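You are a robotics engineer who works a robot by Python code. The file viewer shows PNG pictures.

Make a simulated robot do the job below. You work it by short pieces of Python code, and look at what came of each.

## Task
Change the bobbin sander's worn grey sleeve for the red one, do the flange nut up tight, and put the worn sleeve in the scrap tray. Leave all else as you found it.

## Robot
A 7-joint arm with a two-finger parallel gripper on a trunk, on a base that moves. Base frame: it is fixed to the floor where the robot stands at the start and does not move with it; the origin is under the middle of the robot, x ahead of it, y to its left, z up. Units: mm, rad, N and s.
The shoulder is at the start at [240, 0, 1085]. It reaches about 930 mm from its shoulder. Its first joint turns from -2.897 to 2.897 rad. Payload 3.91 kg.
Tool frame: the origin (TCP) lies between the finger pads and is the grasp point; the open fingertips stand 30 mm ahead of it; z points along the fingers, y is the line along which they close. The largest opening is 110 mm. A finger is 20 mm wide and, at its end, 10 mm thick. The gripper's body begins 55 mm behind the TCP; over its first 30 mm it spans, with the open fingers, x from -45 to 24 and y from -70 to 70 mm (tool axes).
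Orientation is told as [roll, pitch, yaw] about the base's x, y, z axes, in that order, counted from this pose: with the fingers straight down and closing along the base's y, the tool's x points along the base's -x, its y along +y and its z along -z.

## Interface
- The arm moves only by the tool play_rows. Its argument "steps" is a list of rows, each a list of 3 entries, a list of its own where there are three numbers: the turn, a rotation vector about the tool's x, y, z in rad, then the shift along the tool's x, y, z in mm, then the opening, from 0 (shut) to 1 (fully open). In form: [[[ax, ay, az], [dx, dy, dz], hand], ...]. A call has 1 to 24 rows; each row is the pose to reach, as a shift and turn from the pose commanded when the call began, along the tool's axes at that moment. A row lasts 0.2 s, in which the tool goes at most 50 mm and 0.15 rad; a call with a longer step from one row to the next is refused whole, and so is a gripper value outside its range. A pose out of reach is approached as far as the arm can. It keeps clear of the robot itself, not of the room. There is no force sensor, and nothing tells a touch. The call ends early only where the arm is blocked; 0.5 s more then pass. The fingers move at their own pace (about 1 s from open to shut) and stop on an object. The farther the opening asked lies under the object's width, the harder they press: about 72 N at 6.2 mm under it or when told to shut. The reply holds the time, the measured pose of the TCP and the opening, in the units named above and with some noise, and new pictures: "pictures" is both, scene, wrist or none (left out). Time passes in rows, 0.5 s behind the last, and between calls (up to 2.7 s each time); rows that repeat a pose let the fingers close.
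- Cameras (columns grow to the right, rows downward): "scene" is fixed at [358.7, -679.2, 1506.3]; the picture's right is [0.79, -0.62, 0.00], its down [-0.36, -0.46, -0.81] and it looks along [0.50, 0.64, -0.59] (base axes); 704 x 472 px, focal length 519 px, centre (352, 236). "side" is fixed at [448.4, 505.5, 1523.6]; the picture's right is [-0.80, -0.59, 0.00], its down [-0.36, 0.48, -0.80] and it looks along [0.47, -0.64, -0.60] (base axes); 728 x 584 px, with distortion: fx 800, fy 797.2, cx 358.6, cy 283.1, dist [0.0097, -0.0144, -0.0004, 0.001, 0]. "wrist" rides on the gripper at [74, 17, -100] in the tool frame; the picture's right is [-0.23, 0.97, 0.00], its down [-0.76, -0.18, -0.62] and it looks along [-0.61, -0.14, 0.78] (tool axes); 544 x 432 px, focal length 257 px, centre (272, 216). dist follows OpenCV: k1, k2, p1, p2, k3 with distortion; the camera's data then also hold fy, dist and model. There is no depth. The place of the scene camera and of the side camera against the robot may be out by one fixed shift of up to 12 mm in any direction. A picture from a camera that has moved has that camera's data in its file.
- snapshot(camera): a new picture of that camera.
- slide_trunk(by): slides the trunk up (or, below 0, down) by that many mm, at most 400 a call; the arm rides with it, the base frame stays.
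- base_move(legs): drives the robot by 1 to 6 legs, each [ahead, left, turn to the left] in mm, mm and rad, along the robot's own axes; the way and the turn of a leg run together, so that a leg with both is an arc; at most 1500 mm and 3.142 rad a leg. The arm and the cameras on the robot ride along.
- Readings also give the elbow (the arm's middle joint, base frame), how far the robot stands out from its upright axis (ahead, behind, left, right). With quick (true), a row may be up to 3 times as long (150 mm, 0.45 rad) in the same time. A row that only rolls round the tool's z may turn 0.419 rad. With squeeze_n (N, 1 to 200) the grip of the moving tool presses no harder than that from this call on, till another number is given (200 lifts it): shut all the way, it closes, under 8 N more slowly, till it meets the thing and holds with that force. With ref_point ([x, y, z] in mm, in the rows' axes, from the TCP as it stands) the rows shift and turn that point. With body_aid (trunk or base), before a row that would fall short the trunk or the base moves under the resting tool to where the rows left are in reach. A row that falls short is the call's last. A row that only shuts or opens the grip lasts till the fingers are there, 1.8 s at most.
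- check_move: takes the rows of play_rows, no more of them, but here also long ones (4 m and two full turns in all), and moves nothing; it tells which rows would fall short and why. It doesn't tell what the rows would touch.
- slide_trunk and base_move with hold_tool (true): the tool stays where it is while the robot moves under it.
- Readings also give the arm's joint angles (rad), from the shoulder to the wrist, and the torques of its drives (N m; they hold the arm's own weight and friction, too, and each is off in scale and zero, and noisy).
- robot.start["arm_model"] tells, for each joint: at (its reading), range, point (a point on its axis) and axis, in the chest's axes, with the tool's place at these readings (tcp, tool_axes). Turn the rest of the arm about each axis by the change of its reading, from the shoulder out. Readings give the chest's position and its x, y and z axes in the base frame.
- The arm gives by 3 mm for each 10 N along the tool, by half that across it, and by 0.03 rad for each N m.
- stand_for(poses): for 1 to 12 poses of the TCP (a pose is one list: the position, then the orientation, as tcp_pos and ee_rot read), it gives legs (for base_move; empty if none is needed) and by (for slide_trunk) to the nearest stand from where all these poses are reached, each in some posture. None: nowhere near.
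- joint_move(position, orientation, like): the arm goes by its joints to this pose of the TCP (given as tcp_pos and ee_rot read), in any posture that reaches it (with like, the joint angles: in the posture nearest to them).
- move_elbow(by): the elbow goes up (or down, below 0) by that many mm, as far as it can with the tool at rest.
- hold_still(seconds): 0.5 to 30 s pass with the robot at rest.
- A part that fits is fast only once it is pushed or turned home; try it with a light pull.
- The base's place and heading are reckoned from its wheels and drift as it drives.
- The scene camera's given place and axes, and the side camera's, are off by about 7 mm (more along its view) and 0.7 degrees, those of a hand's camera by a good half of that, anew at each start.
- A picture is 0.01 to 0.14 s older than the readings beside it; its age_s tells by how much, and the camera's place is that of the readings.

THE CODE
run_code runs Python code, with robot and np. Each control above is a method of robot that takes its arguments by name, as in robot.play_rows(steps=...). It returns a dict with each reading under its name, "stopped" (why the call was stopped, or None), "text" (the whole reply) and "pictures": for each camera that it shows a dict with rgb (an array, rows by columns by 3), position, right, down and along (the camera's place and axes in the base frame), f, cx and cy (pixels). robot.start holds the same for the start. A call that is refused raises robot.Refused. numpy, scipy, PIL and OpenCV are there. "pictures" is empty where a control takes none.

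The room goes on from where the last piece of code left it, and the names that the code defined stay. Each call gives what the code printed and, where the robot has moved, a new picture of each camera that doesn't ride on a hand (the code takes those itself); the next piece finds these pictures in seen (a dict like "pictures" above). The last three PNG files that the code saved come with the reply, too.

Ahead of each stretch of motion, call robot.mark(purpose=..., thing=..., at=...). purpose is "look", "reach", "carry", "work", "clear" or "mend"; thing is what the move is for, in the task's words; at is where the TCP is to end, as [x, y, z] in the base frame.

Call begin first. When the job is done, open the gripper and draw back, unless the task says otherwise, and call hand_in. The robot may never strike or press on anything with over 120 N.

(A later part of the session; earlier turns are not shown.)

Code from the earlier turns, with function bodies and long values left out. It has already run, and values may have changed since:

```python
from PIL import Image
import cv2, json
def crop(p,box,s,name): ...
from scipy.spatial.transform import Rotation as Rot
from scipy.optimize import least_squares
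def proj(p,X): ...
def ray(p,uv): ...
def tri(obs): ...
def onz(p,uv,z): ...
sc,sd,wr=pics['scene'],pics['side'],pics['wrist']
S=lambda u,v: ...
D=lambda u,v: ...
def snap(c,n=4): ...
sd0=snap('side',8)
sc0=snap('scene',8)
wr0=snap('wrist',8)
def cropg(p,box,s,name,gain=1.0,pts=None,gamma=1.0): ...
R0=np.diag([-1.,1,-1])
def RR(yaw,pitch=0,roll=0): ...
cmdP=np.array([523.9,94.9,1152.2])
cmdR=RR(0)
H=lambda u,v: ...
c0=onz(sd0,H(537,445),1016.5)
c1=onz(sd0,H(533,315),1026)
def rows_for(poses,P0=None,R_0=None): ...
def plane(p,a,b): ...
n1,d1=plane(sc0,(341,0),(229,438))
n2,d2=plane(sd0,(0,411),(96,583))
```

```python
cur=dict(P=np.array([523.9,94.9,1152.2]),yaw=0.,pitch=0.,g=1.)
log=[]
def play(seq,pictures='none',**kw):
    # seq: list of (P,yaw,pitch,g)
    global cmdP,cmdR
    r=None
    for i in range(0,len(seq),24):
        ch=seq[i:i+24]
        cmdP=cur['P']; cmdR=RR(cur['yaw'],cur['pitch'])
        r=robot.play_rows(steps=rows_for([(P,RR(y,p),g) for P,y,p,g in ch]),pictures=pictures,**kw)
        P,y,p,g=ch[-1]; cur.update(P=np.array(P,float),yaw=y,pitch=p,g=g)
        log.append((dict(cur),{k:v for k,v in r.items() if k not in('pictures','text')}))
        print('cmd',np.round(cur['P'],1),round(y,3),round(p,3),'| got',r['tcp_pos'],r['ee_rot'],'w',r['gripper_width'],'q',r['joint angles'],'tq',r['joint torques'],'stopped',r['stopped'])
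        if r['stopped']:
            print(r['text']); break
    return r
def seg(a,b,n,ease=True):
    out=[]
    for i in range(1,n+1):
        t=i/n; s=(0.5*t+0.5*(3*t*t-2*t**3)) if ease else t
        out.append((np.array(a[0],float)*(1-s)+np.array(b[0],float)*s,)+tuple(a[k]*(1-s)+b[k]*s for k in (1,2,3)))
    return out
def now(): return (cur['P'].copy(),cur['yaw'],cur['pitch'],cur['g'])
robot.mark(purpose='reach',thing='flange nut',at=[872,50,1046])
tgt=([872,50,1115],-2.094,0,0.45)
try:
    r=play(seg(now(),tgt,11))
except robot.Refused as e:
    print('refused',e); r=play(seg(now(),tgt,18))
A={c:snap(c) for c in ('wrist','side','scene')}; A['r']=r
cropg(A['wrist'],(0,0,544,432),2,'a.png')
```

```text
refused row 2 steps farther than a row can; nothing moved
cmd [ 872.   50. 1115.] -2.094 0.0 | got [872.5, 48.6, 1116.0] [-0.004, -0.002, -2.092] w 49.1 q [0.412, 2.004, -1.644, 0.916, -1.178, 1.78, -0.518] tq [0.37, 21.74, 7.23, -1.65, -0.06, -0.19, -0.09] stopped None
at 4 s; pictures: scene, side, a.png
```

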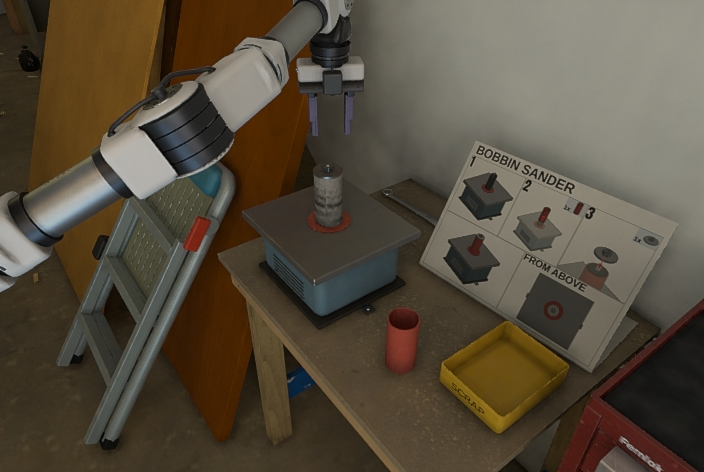

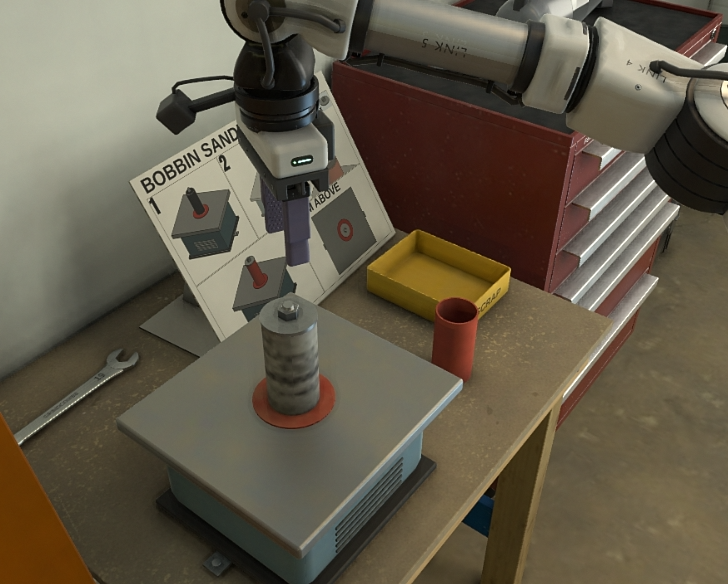

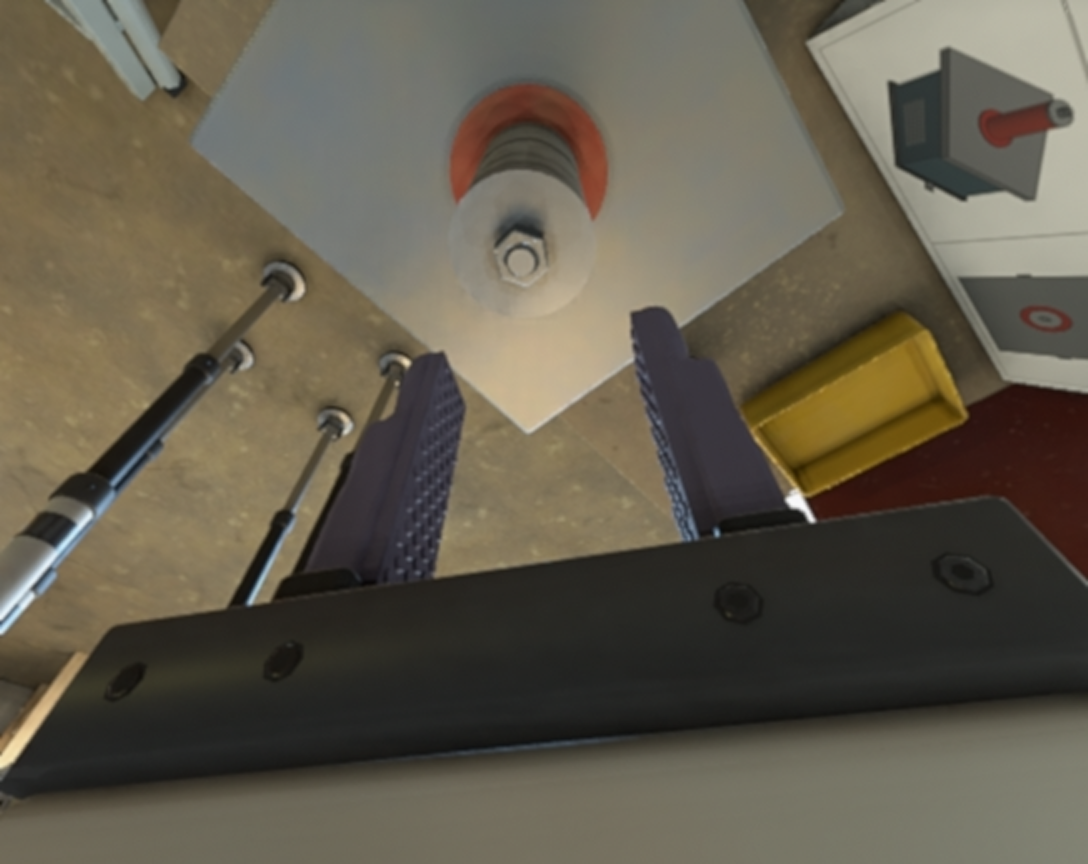

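```python
def tooltf(r):
    return np.array(r['tcp_pos']),Rot.from_euler('xyz',r['ee_rot']).as_matrix()@R0
def tips(P,R,w):
    return np.array([P+R@np.array([x,s*(w/2+t),30]) for s in(-1,1) for t in (0,10) for x in (-10,10)])
P,R=tooltf(A['r']); T=tips(P,R,49.5)
cropg(A['wrist'],(190,70,370,220),6,'a.png',1.0,proj(A['wrist'],T))
cropg(A['side'],(245,195,335,345),7,'b.png',1.4,proj(A['side'],T))
cropg(A['scene'],(295,90,365,190),10,'c.png',1.8,proj(A['scene'],T))
print(A['wrist']['position'],P+R@np.array([74,17,-100]))
for z in (1010,1020,1030): print(onz(A['wrist'],(520/2,261/2),z))
```

```text
[ 924.1  102.7 1217.3] [ 924.53536168  104.28369566 1215.78300042]
[ 864.11561098   54.00858652 1010.        ]
[ 867.00921393   56.35742461 1020.        ]
[ 869.90281687   58.70626269 1030.        ]
at 4 s; pictures: a.png, b.png, c.png
```

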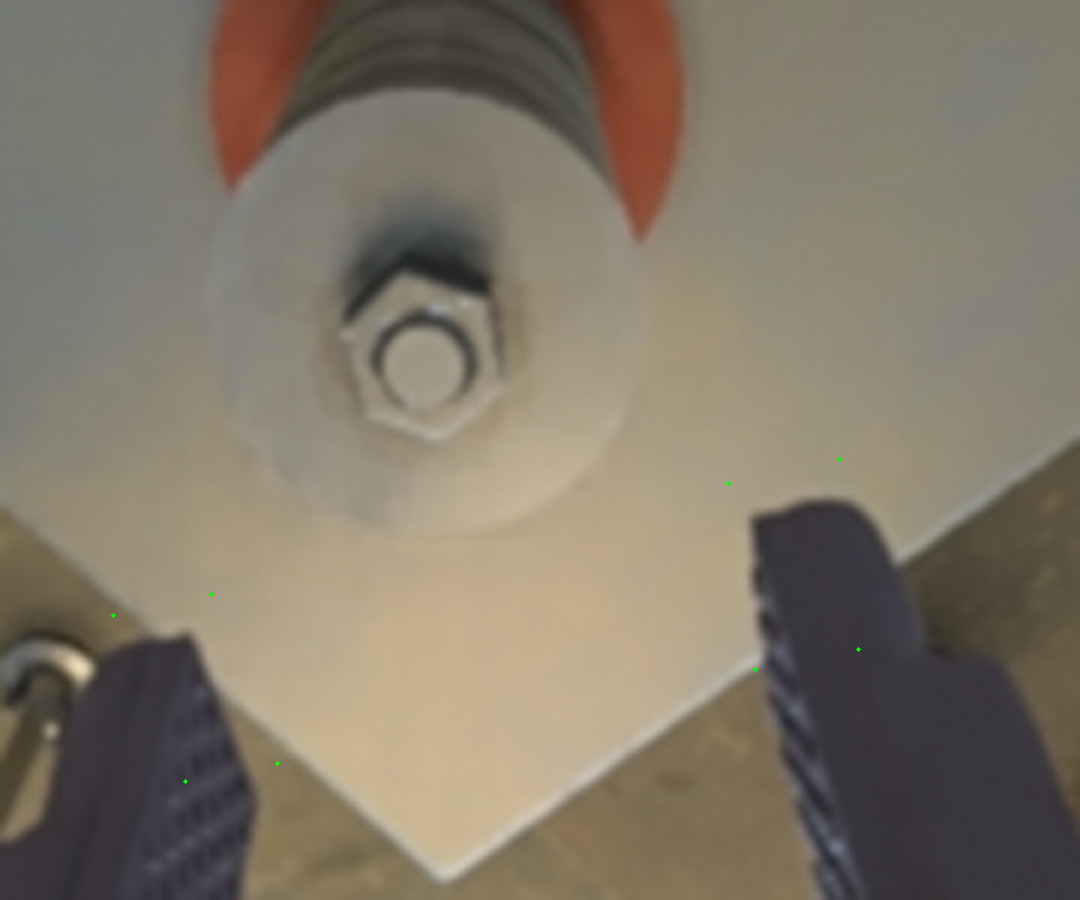

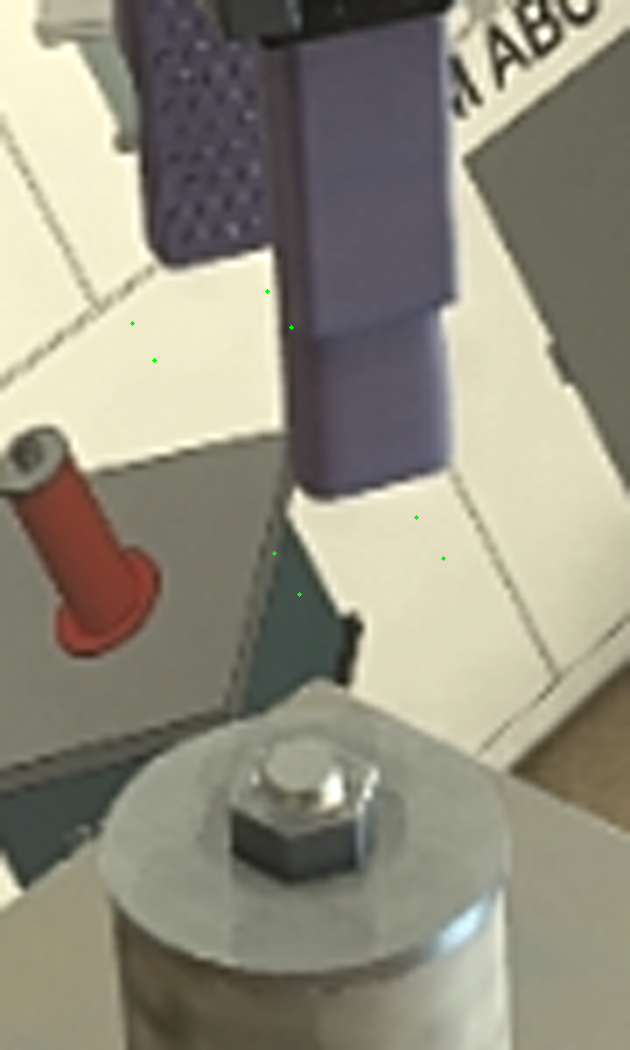

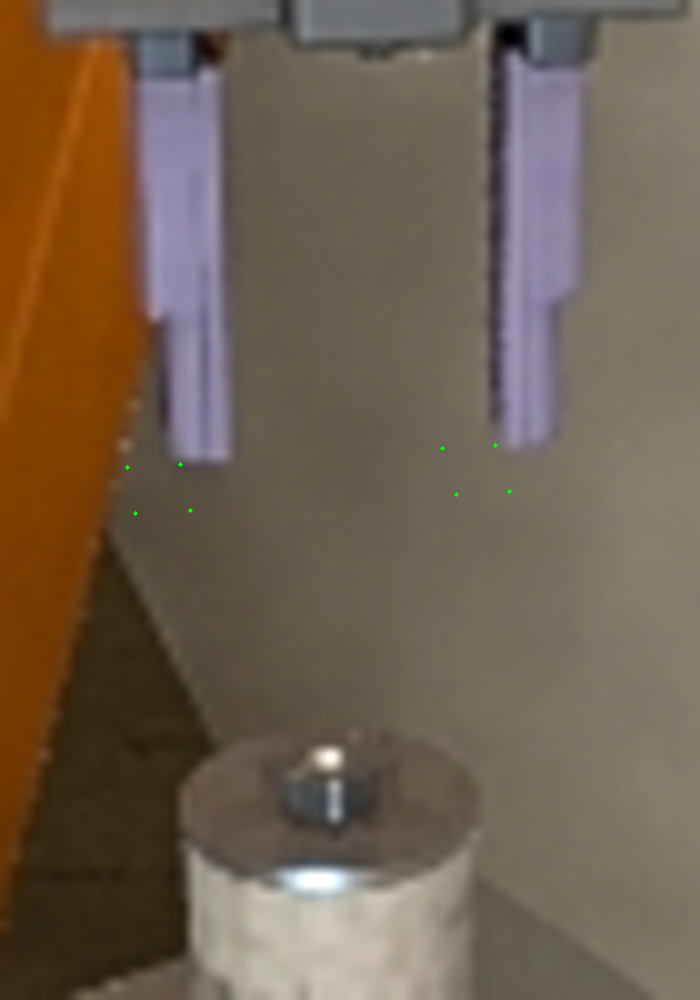

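```python
c=T.mean(0)
X,e=tri([(A['side'],proj(A['side'],c)[0]+[13/7,-95/7]),(A['scene'],proj(A['scene'],c)[0]+[4.3,-4.8])]); print(X-c,e)
print('nut true',np.array([872.8,49,1016.5])-(X-c))
P0_,R0_=np.array([523.9,94.9,1152.2]),RR(0)
cropg(wr0,(140,125,420,260),4,'a.png',1.3,proj(wr0,tips(P0_,R0_,110)))
cropg(A['wrist'],(80,0,440,240),3,'b.png',1.0)
cropg(A['side'],(105,280,475,570),3,'c.png',1.3)
```

```text
[ 4.03394138 -7.60771799 10.5997    ] [[-0.4, -0.7], [-0.3, 0.4]]
nut true [ 868.76605862   56.60771799 1005.9003    ]
at 4 s; pictures: a.png, b.png, c.png
```

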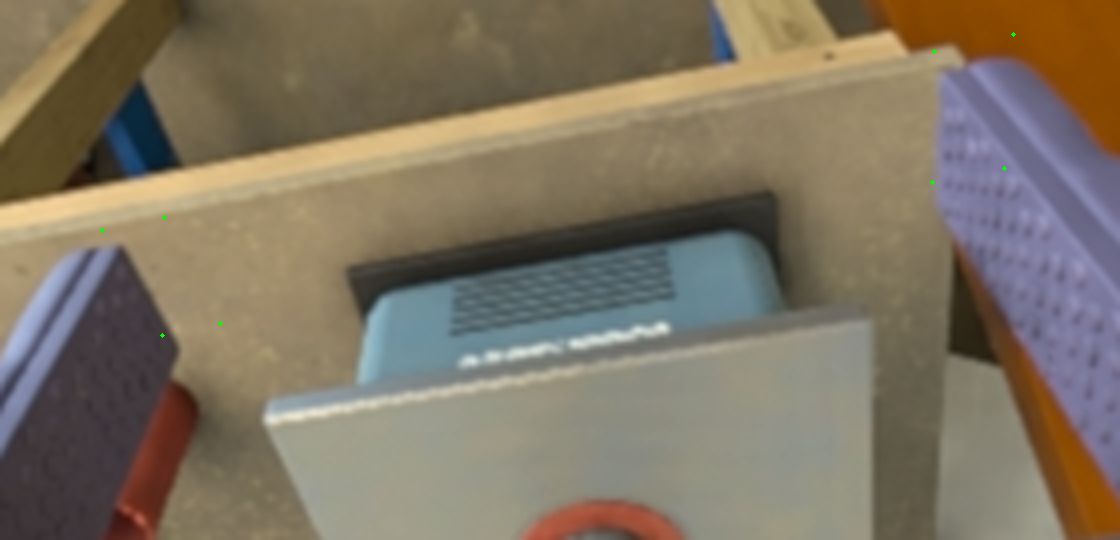

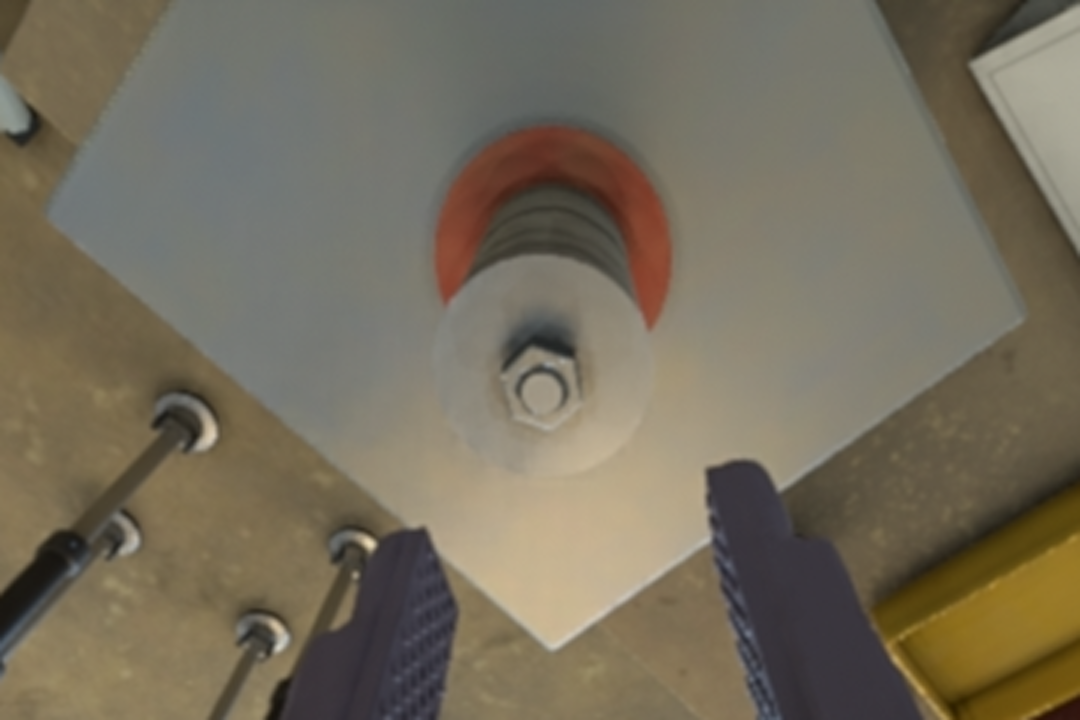

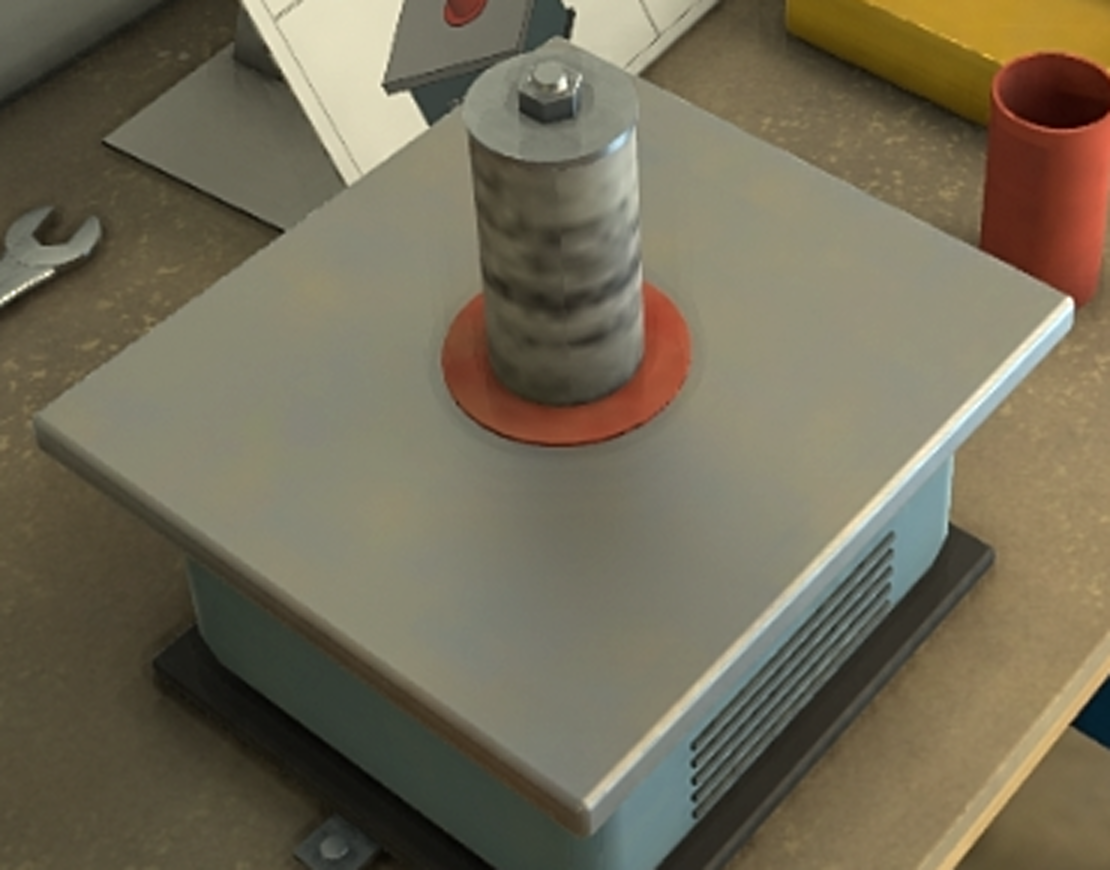

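```python
def roll(a,yaw1,step=0.41,g=None):
    n=int(np.ceil(abs(yaw1-a[1])/step-1e-9))
    return [(np.array(a[0],float),a[1]+(yaw1-a[1])*i/n,a[2],a[3] if g is None else g) for i in range(1,n+1)]
robot.mark(purpose='reach',thing='flange nut',at=[868.5,56.5,1038])
s=roll(now(),-4.9)
s+=seg(s[-1],([868.5,56.5,1065],-5.236,0,0.36),3)
r=play(s)
B={c:snap(c) for c in ('wrist','side','scene')}; B['r']=r
P,R=tooltf(B['r']); T=tips(P,R,39.6)
cropg(B['wrist'],(190,70,370,220),6,'a.png',1.0,proj(B['wrist'],T))
cropg(B['side'],(245,235,335,345),9,'b.png',1.4,proj(B['side'],T+[4,-7.6,10.6]))
cropg(B['scene'],(295,110,365,190),12,'c.png',1.8,proj(B['scene'],T+[4,-7.6,10.6]))
```

```text
cmd [ 868.5   56.5 1065. ] -5.236 0.0 | got [867.9, 55.4, 1065.4] [-0.001, 0.003, 1.046] w 40.0 q [0.454, 2.021, -1.777, 1.056, -1.084, 1.625, 2.665] tq [0.54, 21.12, 7.27, -2.63, -0.03, -0.17, 0.0] stopped None
at 7 s; pictures: scene, side, a.png, b.png, c.png
```

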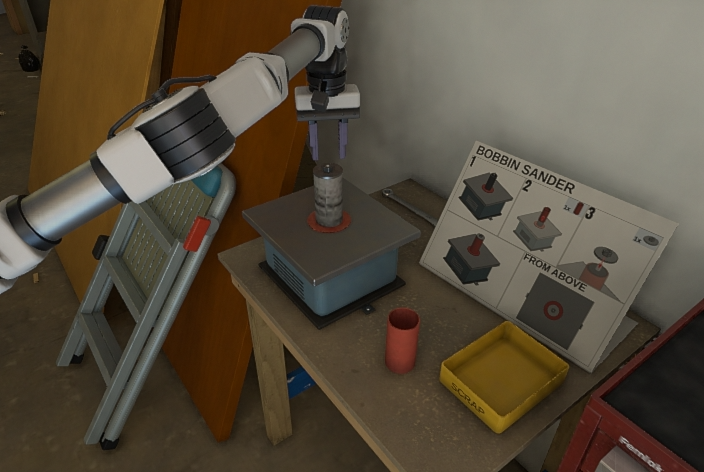

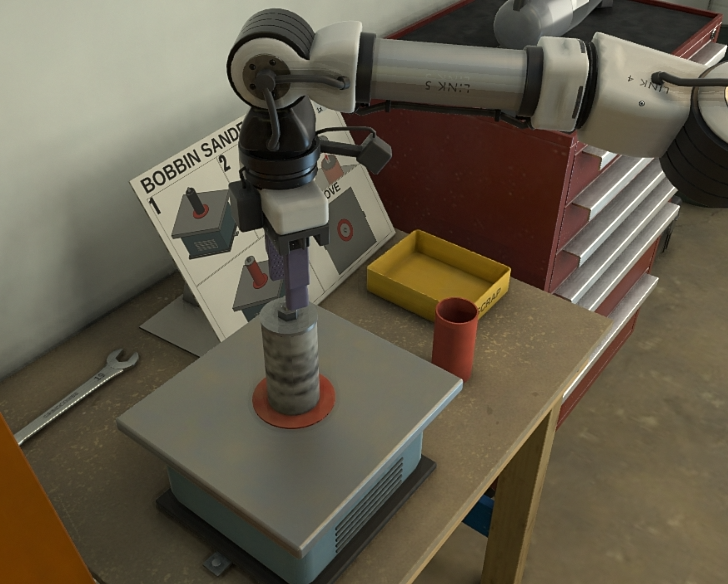

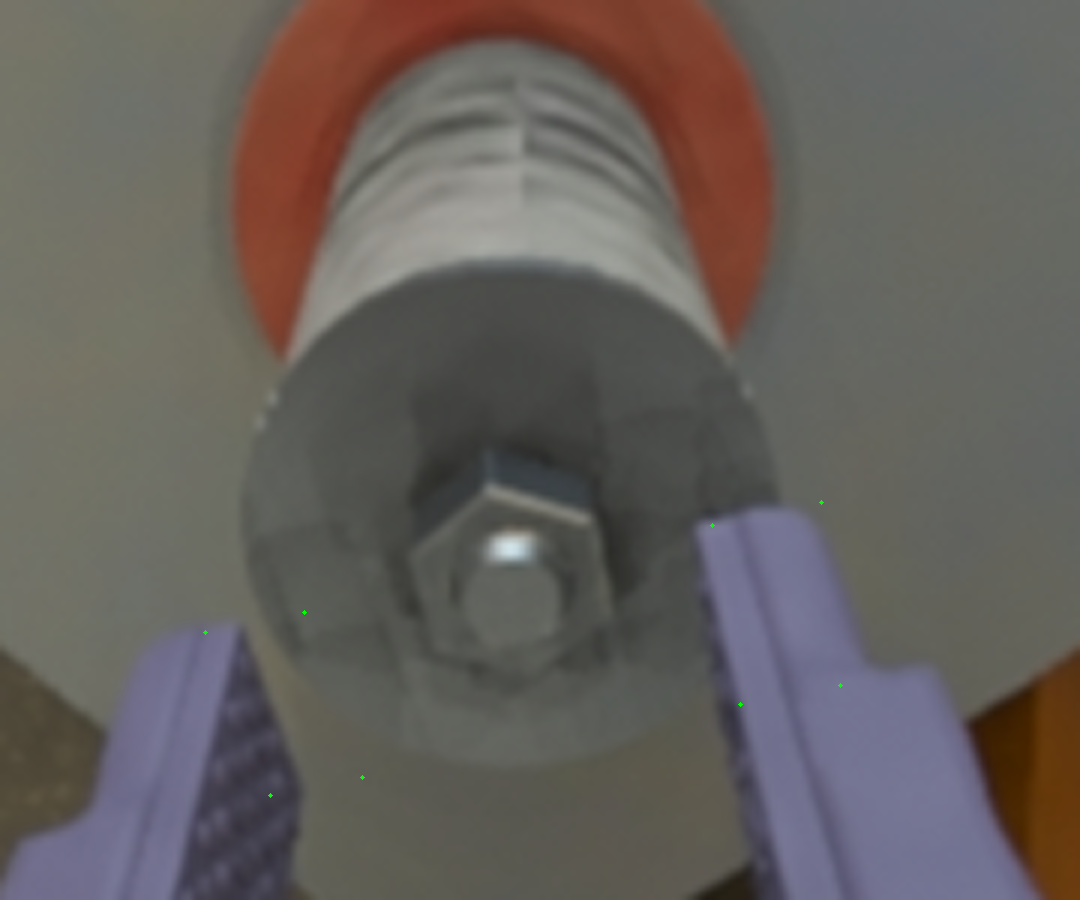

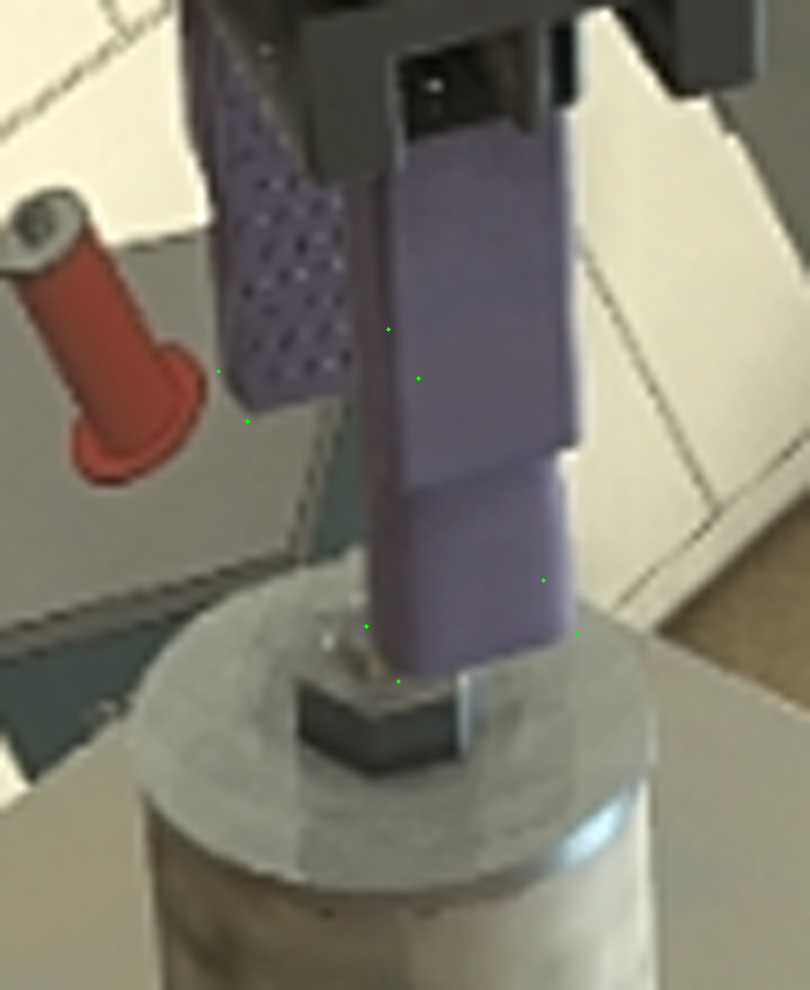

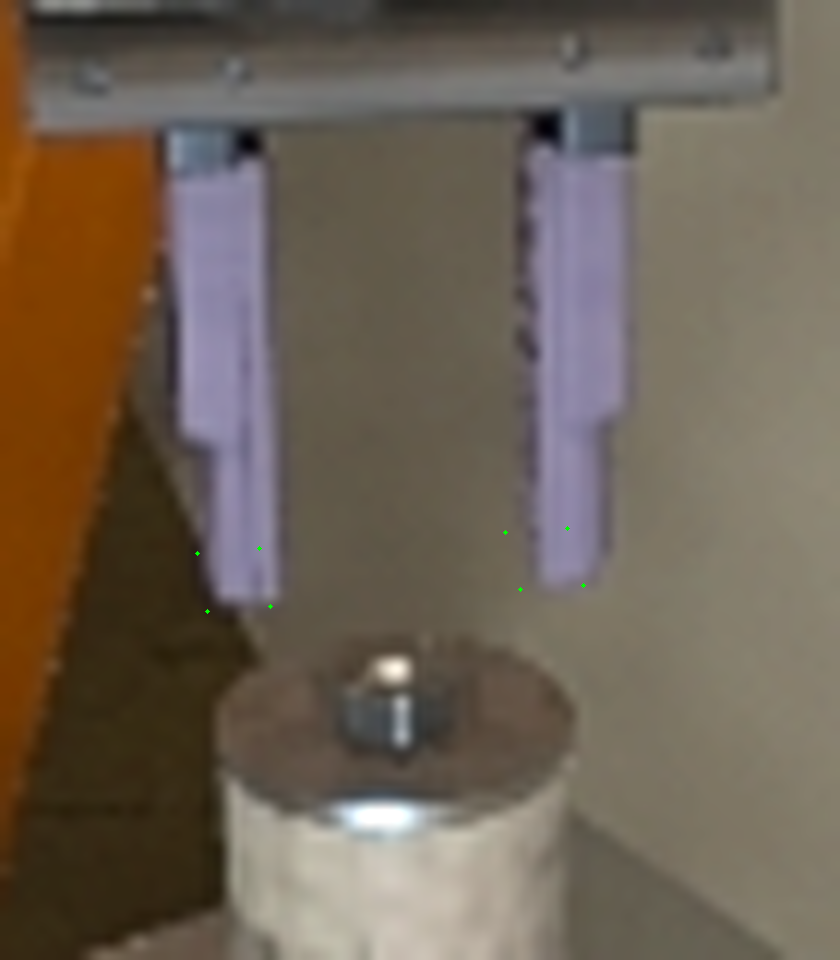

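```python
def readings(n=20):
    rs=[robot.snapshot(camera='wrist') for i in range(n)]
    return rs
rs=readings(16)
print(np.mean([r['tcp_pos'] for r in rs],0),np.std([r['tcp_pos'] for r in rs],0),np.mean([r['ee_rot'] for r in rs],0),np.std([r['ee_rot'] for r in rs],0),np.mean([r['gripper_width'] for r in rs]),np.std([r['gripper_width'] for r in rs]))
for r in rs[:4]:
    P,R=tooltf(r); p=r['pictures']['wrist']; print((R.T@(p['position']-P)).round(2),(R.T@p['along']).round(4),(R.T@p['right']).round(4), r['t'])
print(np.std([r['pictures']['wrist']['position'] for r in rs],0))
cropg(B['wrist'],(0,0,544,300),2,'a.png',1.2)
```

```text
Traceback (most recent call last):
  File "code11", line 6, in <module>
    print(np.mean([r['tcp_pos'] for r in rs],0),np.std([r['tcp_pos'] for r in rs],0),np.mean([r['ee_rot'] for r in rs],0),np.std([r['ee_rot'] for r in rs],0),np.mean([r['gripper_width'] for r in rs]),np.std([r['gripper_width'] for r in rs]))
                   ~^^^^^^^^^^^
KeyError: 'tcp_pos'
at 7 s; pictures: none, as the robot has not moved
```

```python
print(rs[0].keys(), rs[0]['text'])
print(np.mean([r['pictures']['wrist']['position'] for r in rs],0),np.std([r['pictures']['wrist']['position'] for r in rs],0),np.std([r['pictures']['wrist']['along'] for r in rs],0))
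for X in (A,B):
    P,R=tooltf(X['r']); p=X['wrist']; print((R.T@(p['position']-P)).round(2),(R.T@p['along']).round(4),(R.T@p['right']).round(4))
for p,P,R in ((wr0,np.array([523.9,94.9,1152.2]),RR(0)),(A['wrist'],np.array([872,50,1115]),RR(-2.094)),(B['wrist'],np.array([868.5,56.5,1065]),RR(-5.236))):
    print((R.T@(p['position']-P)).round(2),(R.T@p['along']).round(4),(R.T@p['right']).round(4))
cropg(B['wrist'],(0,0,544,300),2,'a.png',1.2)
```

```text
dict_keys(['stopped', 'text', 'taken', 'pictures']) taken
[ 816.8   -3.1 1167.4] [1.13686838e-13 8.88178420e-16 2.27373675e-13] [1.11022302e-16 1.11022302e-16 1.11022302e-16]
[  72.41   17.4  -101.52] [-0.6064 -0.1423  0.7824] [-2.279e-01  9.737e-01  4.000e-04]
[  76.54   14.81 -101.79] [-0.6072 -0.1445  0.7813] [-0.2289  0.9735  0.0023]
[  73.    14.5 -101.7] [-0.6071 -0.1407  0.7821] [-0.2274  0.9738 -0.0013]
[  71.68   18.8  -102.3 ] [-0.6082 -0.1442  0.7806] [-0.226   0.9741  0.0038]
[  77.47   14.97 -102.4 ] [-0.6046 -0.146   0.783 ] [-0.23    0.9732  0.004 ]
at 7 s; pictures: a.png
```

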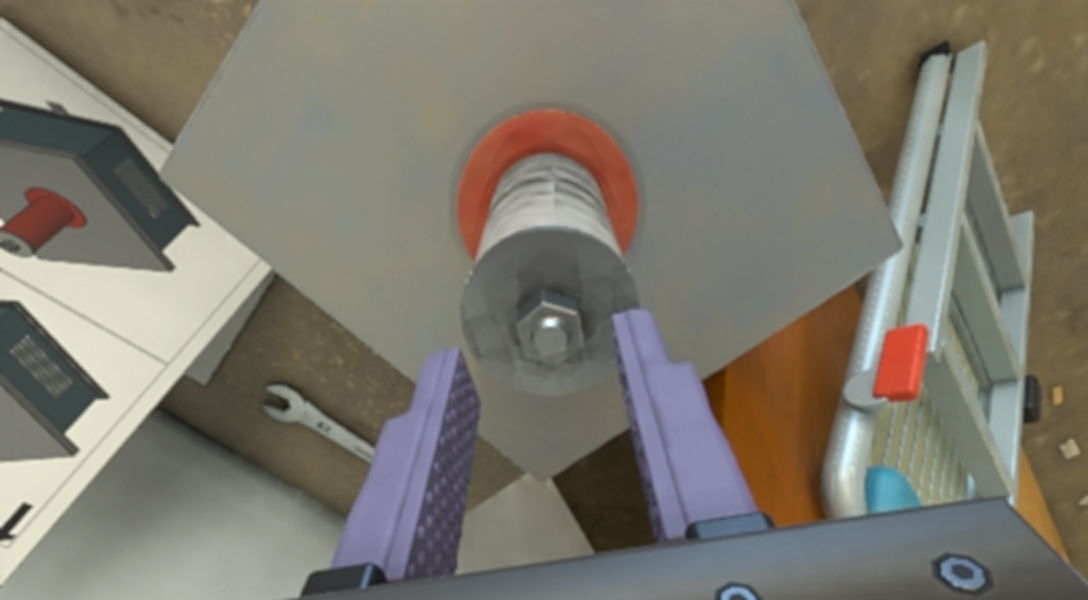

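```python
wal=np.array([-0.6069,-0.1420,0.7820]);wal/=np.linalg.norm(wal)
wri=np.array([-0.2278,0.9737,0]);wri-=wal*(wri@wal);wri/=np.linalg.norm(wri); wdo=np.cross(wal,wri)
W0=dict(position=np.array([74,17,-100.]),right=wri,down=wdo,along=wal,f=256.6,cx=272.,cy=216.)
def adj(p,v):
    q={k:p[k] for k in p if k!='rgb'}; M=np.array([p['right'],p['down'],p['along']]).T
    q['position']=p['position']+M@v[:3]; M2=M@Rot.from_rotvec(v[3:6]).as_matrix()
    q['right'],q['down'],q['along']=M2.T; return q
def wcam(W,P,R):
    q=dict(W); q['position']=P+R@W['position']
    for k in('right','down','along'): q[k]=R@W[k]
    return q
poses={'0':(np.array([523.85,94.75,1152.15]),RR(0)),'A':(np.array([872.2,49.4,1115.4]),RR(-2.094)),'B':(np.array([868.3,56.1,1065.2]),RR(-5.236))}
w6=lambda u,v:(190+u/6,70+v/6); w4=lambda u,v:(140+u/4,125+v/4); w3=lambda u,v:(80+u/3,v/3); w2=lambda u,v:(u/2,v/2)
s3=lambda u,v:(105+u/3,280+v/3); c5=lambda u,v:(230+u/5,150+v/5)
pts0={'stud':[868,56,1018],'nr':[735,-76,884],'nl':[743,200,884],'fr':[996,-87,884],'fl':[1004,190,884],'red':[826,-221,849],'tfl':[1026,-300,784],'tfr':[1023,-437,784],'tnr':[848,-430,784],'card':[1214,-30,1004]}
obs=[('stud','A',w6(422,367),.3),('stud','B',w6(513,600),.3),('stud','sd',H(523,260),.3),('stud','sc',(308+478/24,158+183/24),.6),
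('nr','A',w3(552,652),.7),('nl','A',w3(47,213),.7),('fr','A',w3(1027,318),.7),
('nr','0',w4(265,420),.7),('nl','0',w4(870,320),.7),
('fr','B',w2(160,175),.7),('fl','B',w2(545,481),.7),('nl','B',w2(903,244),.7),
('nl','sd',s3(587,805),.7),('nr','sd',s3(1073,298),.7),('fl','sd',s3(35,417),.7),('fr','sd',s3(560,36),.7),
('nr','sc',c5(421,652),.7),('fr','sc',c5(955,402),.7),('nl','sc',(243.5,211),.8),
('red','sc',S(170,146),.4),('red','sd',D(642,575),.4),
('tfl','sc',S(683,155),1),('tfl','sd',D(103,315),1),('tfr','sc',S(997,380),1),('tfr','sd',D(405,85),1),('tnr','sc',S(660,635),1),('tnr','sd',D(966,322),1),
('tfl','A',w2(908,312),1),('tfr','A',w2(968,418),1),('tnr','A',w2(808,496),1),
('card','sc',(476,141),1),('card','sd',(130,180),1)]
# finger corners: (view, pose, side, x sign, thickness, opening, uv)
sA=lambda u,v:(245+u/7,195+v/7); sB=lambda u,v:(245+u/9,235+v/9); cA=lambda u,v:(295+u/10,90+v/10); cB=lambda u,v:(295+u/12,110+v/12)
fobs=[('w','0',-1,1,0,110,w4(120,246),.5),('w','0',-1,-1,0,110,w4(179,352),.5),('w','0',1,1,0,110,w4(942,73),.5),('w','0',1,-1,0,110,w4(938,205),.7),
('w','A',-1,1,0,49.5,w6(190,635),.5),('w','A',-1,-1,0,49.5,w6(255,800),.5),('w','A',1,1,0,49.5,w6(752,517),.5),
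('w','B',-1,1,0,39.6,w6(242,625),.5),('w','B',-1,-1,0,39.6,w6(298,790),.5),('w','B',1,1,0,39.6,w6(697,525),.5),
('sd','A',1,1,0,49.5,sA(168,270),.7),('sd','B',-1,-1,0,39.6,sB(250,415),.7),
('sd','A',-1,1,9,49.5,sA(315,502),1),('sd','A',-1,-1,9,49.5,sA(452,468),1),('sd','B',1,-1,9,39.6,sB(412,682),1),('sd','B',1,1,9,39.6,sB(570,635),1),
('sd','0',1,-1,9,110,(560+118/6,300+968/6),1),('sd','0',1,1,9,110,(560+288/6,300+1050/6),1),
('sc','A',-1,-1,0,49.5,cA(232,462),.5),('sc','A',1,-1,0,49.5,cA(505,450),.5),('sc','B',1,1,0,39.6,cB(278,602),.5),('sc','B',-1,1,0,39.6,cB(540,588),.5)]
names=list(pts0)
def unpack(x):
    W=adj(W0,x[:6]); SD=adj(sd0,x[6:12]); SC=adj(sc0,x[12:18]); fg=x[18:21]
    ps={k:(poses[k][0]+x[21+6*i:24+6*i],Rot.from_rotvec(x[24+6*i:27+6*i]).as_matrix()@poses[k][1]) for i,k in enumerate(poses)}
    n=21+6*len(poses); pt={k:x[n+3*i:n+3+3*i] for i,k in enumerate(names)}
    return W,SD,SC,fg,ps,pt
def res(x,show=False):
    W,SD,SC,fg,ps,pt=unpack(x); o=[]
    cams={k:wcam(W,*ps[k]) for k in ps}; cams['sd']=SD; cams['sc']=SC
    for k,c,uv,s in obs:
        e=proj(cams[c],pt[k])[0]-uv; o+=list(e/s)
        if show: print(k,c,e.round(1))
    for c,k,sg,xs,t,w,uv,s in fobs:
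        X=ps[k][0]+ps[k][1]@np.array([xs*(10+fg[0]),sg*(w/2+t+fg[1]),30+fg[2]])
        e=proj(cams[k] if c=='w' else cams[c],X)[0]-uv; o+=list(e/s)
        if show: print(c,k,sg,xs,e.round(1))
    o+=list(x[:6]/[3,3,5,.006,.006,.006])+list(x[6:12]/[8,8,10,.01,.01,.01])+list(x[12:18]/[8,8,10,.01,.01,.01])+list(fg/[1,1,1.5])
    for i in range(len(poses)): o+=list(x[21+6*i:27+6*i]/[.5,.5,.5,.003,.003,.003])
    o+=[(pt[k][2]-pt['nr'][2])/.5 for k in('nl','fr','fl')]
    return np.array(o)
x0=np.r_[np.zeros(21+18),np.array([pts0[k] for k in names],float).ravel()]
sol=least_squares(res,x0,loss='soft_l1'); res(sol.x,True)
W,SD,SC,fg,ps,pt=unpack(sol.x)
print(sol.x[:39].round(3)); print({k:v.round(1) for k,v in pt.items()}); print(W['position'])
```

```text
stud A [-0.1 -0. ]
stud B [-0.2  0.1]
stud sd [0.3 0.1]
stud sc [-0.1 -1.5]
nr A [ 0.2 -0.4]
nl A [-0.   0.9]
fr A [-0.4 -0.4]
nr 0 [ 0.5 -0.2]
nl 0 [-0.   0.4]
fr B [-0.4 -0.2]
fl B [-0.5  0.2]
nl B [0.3 0.2]
nl sd [-0.5  0.1]
nr sd [ 0.6 -0.2]
fl sd [0.1 0.5]
fr sd [-0.5 -0.4]
nr sc [ 0.1 -0.1]
fr sc [-0.8  0.2]
nl sc [0.3 0.8]
red sc [ 0. -0.]
red sd [0. 0.]
tfl sc [-0.5  0.1]
tfl sd [-0.3  2.5]
tfr sc [0. 0.]
tfr sd [-0.  -0.1]
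tnr sc [0.1 0.1]
tnr sd [-0.3 -0.4]
tfl A [7.4 7.6]
tfr A [-0.1 -0.1]
tnr A [-0.9 -0. ]
card sc [ 0.3 -0.5]
card sd [0.1 0.3]
w 0 -1 1 [0.4 0.1]
w 0 -1 -1 [ 0.3 -0.4]
w 0 1 1 [0.2 0. ]
w 0 1 -1 [ 0.5 -0.5]
w A -1 1 [-0.2 -0. ]
w A -1 -1 [0. 0.]
w A 1 1 [ 0.1 -0.2]
w B -1 1 [-0.3 -0.2]
w B -1 -1 [0.9 0.1]
w B 1 1 [-0.3  0.5]
sd A 1 1 [-0.  -0.7]
sd B -1 -1 [-0.1 -0.6]
sd A -1 1 [0.1 0.2]
sd A -1 -1 [0.  0.2]
sd B 1 -1 [-1.3 -0.4]
sd B 1 1 [-0.  -0.1]
sd 0 1 -1 [-0.4 -0.4]
sd 0 1 1 [-0.   0.4]
sc A -1 -1 [-0.4  0.4]
sc A 1 -1 [ 0.1 -0. ]
sc B 1 1 [0.2 0. ]
sc B -1 1 [ 0.1 -0.2]
[ 2.900e-01 -2.087e+00  6.189e+00 -2.000e-03  3.000e-03 -0.000e+00
 -2.286e+00  3.437e+00  2.360e-01 -1.200e-02  0.000e+00 -4.000e-03
 -4.497e+00  3.051e+00  5.413e+00 -3.000e-03 -4.000e-03 -5.000e-03
 -5.070e-01  9.210e-01 -8.820e-01 -5.200e-02  3.000e-03  4.000e-02
  2.000e-03 -1.000e-03  1.000e-03 -2.860e-01  5.670e-01 -5.800e-02
  1.000e-03  3.000e-03  2.000e-03  3.900e-01 -6.700e-01  4.400e-02
 -1.000e-03 -1.000e-03 -3.000e-03]
{'stud': array([ 868.1,   58.3, 1020.3]), 'nr': array([736.1, -77.9, 887.4]), 'nl': array([742.9, 197.9, 887.3]), 'fr': array([993. , -83.4, 887.3]), 'fl': array([998.3, 194. , 887.5]), 'red': array([ 826.3, -220.4,  847.3]), 'tfl': array([1028.1, -296.8,  778.3]), 'tfr': array([1026.1, -436. ,  780.7]), 'tnr': array([ 850.3, -430.3,  781.5]), 'card': array([1203.6,  -26.1, 1003.5])}
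[ 71.76687192  16.77513099 -93.85984631]
at 7 s; pictures: none, as the robot has not moved
```

```python
cams={k:wcam(W,*ps[k]) for k in ps}; cams['sd']=SD; cams['sc']=SC
th=np.linspace(0,2*np.pi,720)
def circ(c,r,n=720):
    t=np.linspace(0,2*np.pi,n); return np.array(c)+np.c_[r*np.cos(t),r*np.sin(t),0*t]
def cdist(cam,c,r,uvs):
    q=proj(cam,circ(c,r,2000)); cen=q.mean(0); o=[]
    for uv in uvs:
        d=np.linalg.norm(q-uv,axis=1); i=d.argmin(); t=q[(i+1)%1999]-q[i-1]; n=np.array([t[1],-t[0]])/np.linalg.norm(t)
        if n@(q[i]-cen)<0:n=-n
        o.append(n@(np.array(uv)-q[i]))
    return o
ed={'B':[w6(242,520),w6(510,768),w6(776,480),w6(300,665),w6(400,745),w6(640,730),w6(510,266)],'A':[w6(205,300),w6(650,320),w6(440,538),w6(425,91),w6(590,480),w6(270,465)],'sd':[H(62,475),H(1010,430),H(530,737),H(300,700),H(240,218),H(780,690)]}
f=least_squares(lambda x:np.concatenate([cdist(cams[k],x[:3],x[3],ed[k]) for k in ed]),[868,58,1008,29]); print(f.x,f.fun.round(1))
hx={'A':[w6(342,330),w6(410,272),w6(488,297),w6(505,388),w6(438,440),w6(365,415)],'B':[w6(412,556),w6(490,487),w6(590,520),w6(612,622)],'sd':[H(366,352),H(503,420),H(665,375),H(703,275)]}
def hexpts(x): return np.array([[x[0]+x[3]*np.cos(x[4]+k*np.pi/3),x[1]+x[3]*np.sin(x[4]+k*np.pi/3),x[2]] for k in range(6)])
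def hres(x):
    o=[]
    for k in hx:
        q=proj(cams[k],hexpts(x))
        for uv in hx[k]: o+=list((q-uv)[np.linalg.norm(q-uv,axis=1).argmin()])
    return o
h=least_squares(hres,[868,58,1017,11,0]); print(h.x,h.fun.round(1))
for uv in [(370,468),(505,532),(665,492)]:
    print([ (z,np.linalg.norm(onz(SD,H(*uv),z)[:2]-h.x[:2]).round(1)) for z in (1006,1008,1010)])
```

```text
[ 868.0844327    58.02272367 1007.19525799   29.02694263] [-0.7  0.8 -0.4 -0.9  0.4 -0.2 -0.7 -0.3  0.3  0.5 -0.5  1.5 -0.2  0.8
  0.2  0.5  0.2 -0.2  0.8]
[ 8.68140411e+02  5.81634461e+01  1.01695914e+03  1.08414970e+01
 -3.88201872e-02] [-0.3 -0.2 -1.  -0.2  0.   0.6 -0.1 -0.4  0.5 -0.2 -0.7 -0.5 -0.4 -0.5
  0.  -0.   0.5  0.  -0.6 -1.2 -0.2 -0.6 -0.7 -0.4 -0.2 -0.2 -0.3 -0.8]
[(1006, np.float64(10.8)), (1008, np.float64(11.5)), (1010, np.float64(12.5))]
[(1006, np.float64(9.3)), (1008, np.float64(11.5)), (1010, np.float64(13.8))]
[(1006, np.float64(9.6)), (1008, np.float64(11.3)), (1010, np.float64(13.1))]
at 7 s; pictures: none, as the robot has not moved
```

```python
N=np.array([868.1,58.1]); Y0=-5.27
robot.mark(purpose='reach',thing='flange nut',at=[868.1,58.1,1038.6])
s=seg(now(),([*N,1038.6],Y0,0,0.28),3)
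s+=[(s[-1][0],Y0,0,0.28),(s[-1][0],Y0,0,0.0)]
r=play(s)
C={c:snap(c,2) for c in ('wrist','side')}
robot.mark(purpose='work',thing='flange nut',at=[868.1,58.1,1039])
r=play(roll(now(),Y0+0.5,0.1))
E={c:snap(c,2) for c in ('wrist','side')}
cropg(C['wrist'],(190,70,370,250),5,'a.png',1.2)
cropg(E['wrist'],(190,70,370,250),5,'b.png',1.2)
cropg(E['side'],(245,275,335,425),7,'c.png',1.4)
```

```text
cmd [ 868.1   58.1 1038.6] -5.27 0 | got [867.9, 57.0, 1037.8] [0.0, 0.002, 1.015] w 18.1 q [0.464, 1.995, -1.794, 1.103, -1.096, 1.578, 2.719] tq [1.49, 21.87, 7.99, -3.25, -0.56, -0.4, 0.02] stopped None
cmd [ 868.1   58.1 1038.6] -4.77 0 | got [868.4, 57.4, 1038.0] [0.003, -0.005, 1.499] w 20.8 q [0.469, 1.965, -1.744, 1.1, -1.138, 1.604, 2.244] tq [0.82, 21.32, 7.98, -2.94, -0.73, -0.29, -0.78] stopped None
at 10 s; pictures: scene, side, a.png, b.png, c.png
```

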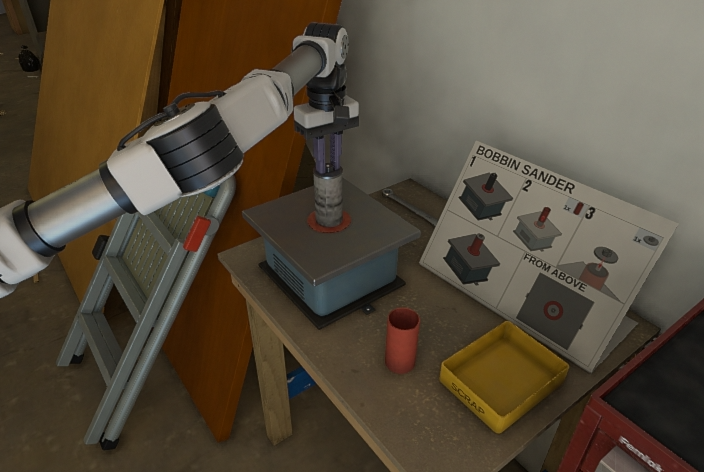

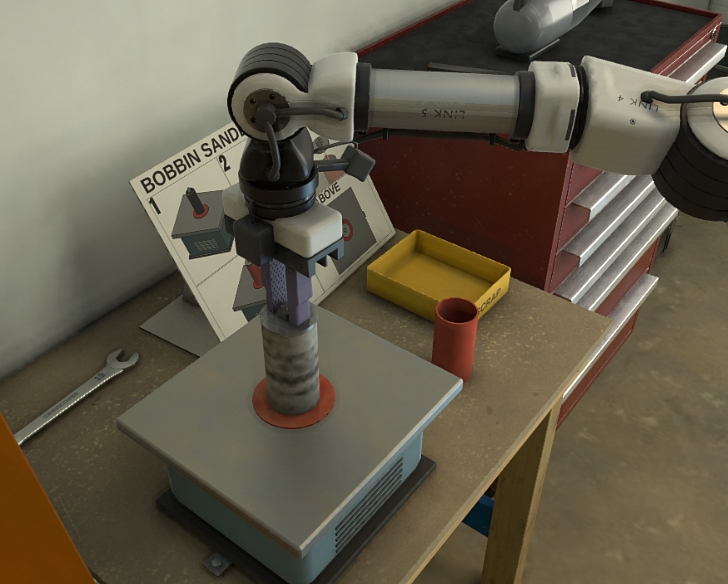

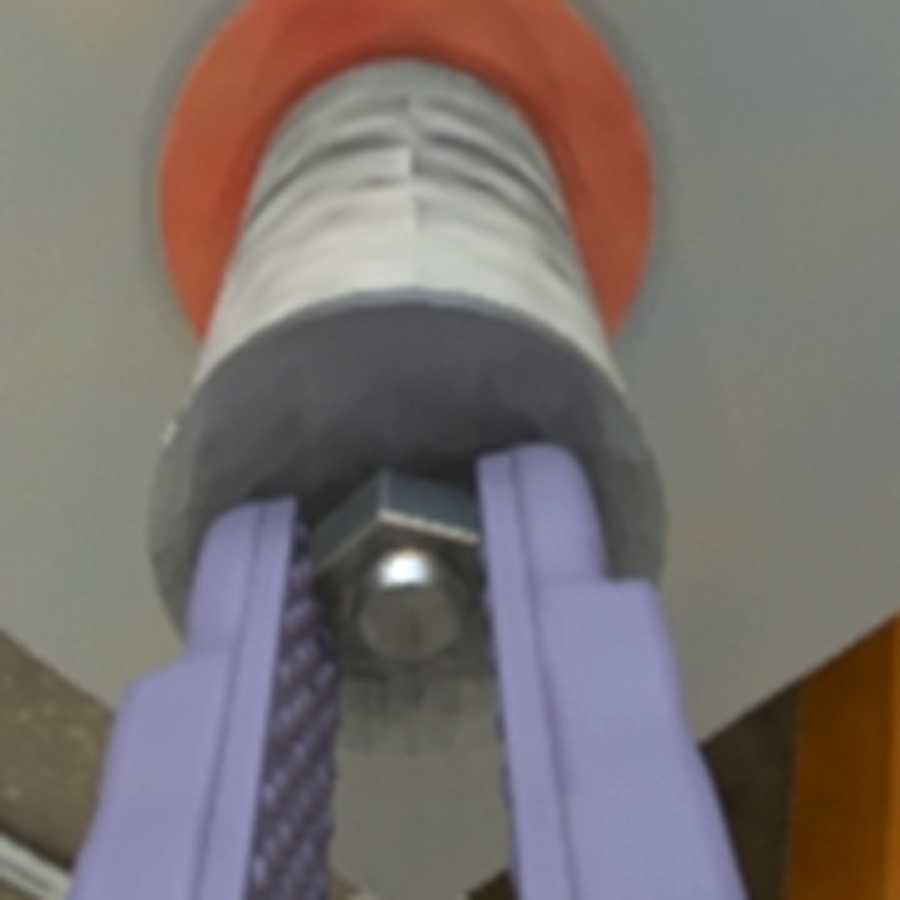

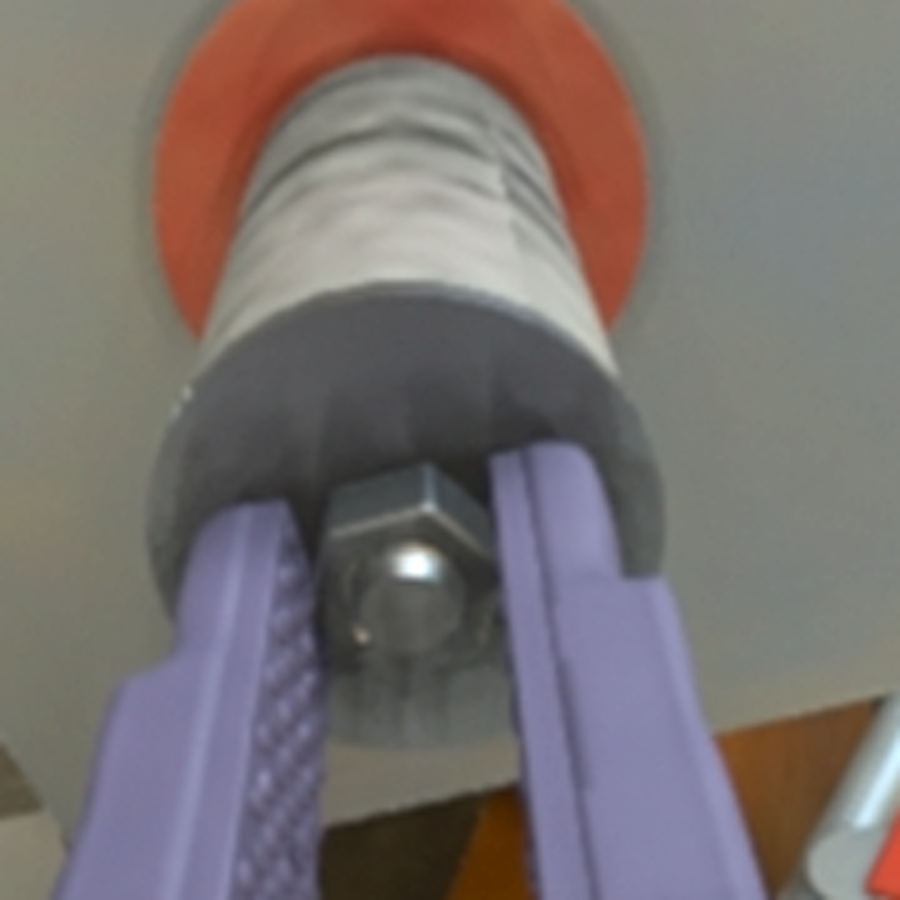

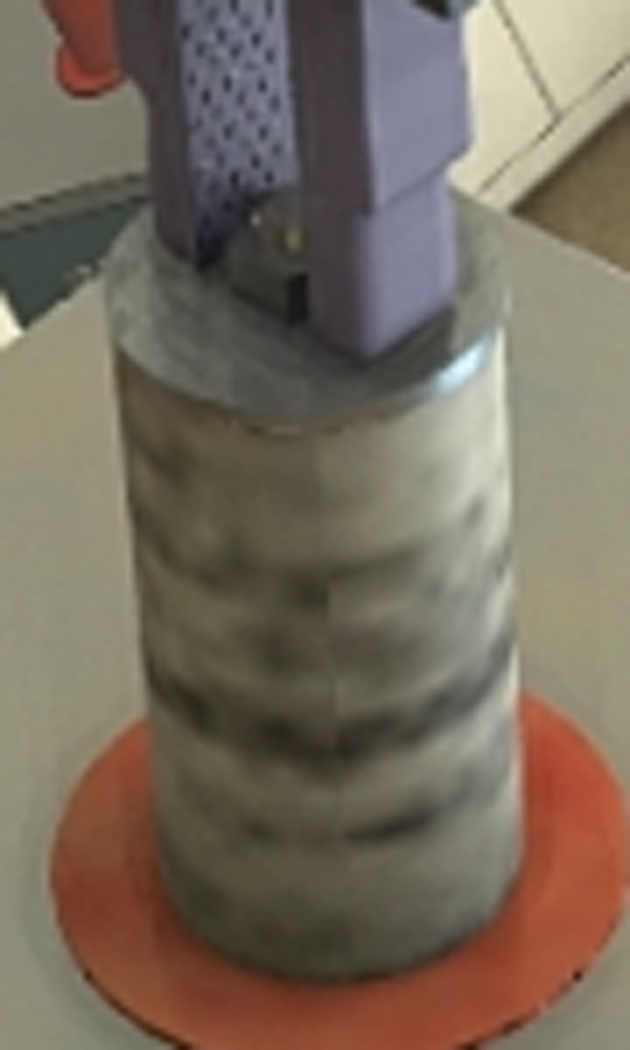

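```python
w5=lambda u,v:(190+u/5,70+v/5)
for nm,yaw,uvs in (('C',-5.27,[(312,565),(388,513),(478,540)]),('E',1.499,[(328,535),(430,508),(490,555)])):
    cam=wcam(W,np.array([*N,1038.3]),RR(yaw))
    q=np.array([onz(cam,w5(*uv),1017) for uv in uvs]); print(nm,q.round(1))
    print([np.degrees(np.arctan2(*(q[i+1]-q[i])[1::-1])).round(1) for i in range(2)])
cropg(A['wrist'],(220,80,305,165),12,'a.png',1.2)
cropg(B['wrist'],(225,110,325,205),10,'b.png',1.8)
cropg(sd0,(270,60,400,290),5,'c.png',1.3)
```

```text
C [[ 872.5   48.6 1017. ]
 [ 862.5   49.9 1017. ]
 [ 858.2   58.7 1017. ]]
[np.float64(172.4), np.float64(116.2)]
E [[ 873.6   48.9 1017. ]
 [ 862.7   49.  1017. ]
 [ 858.4   56.1 1017. ]]
[np.float64(179.4), np.float64(121.7)]
at 10 s; pictures: a.png, b.png, c.png
```

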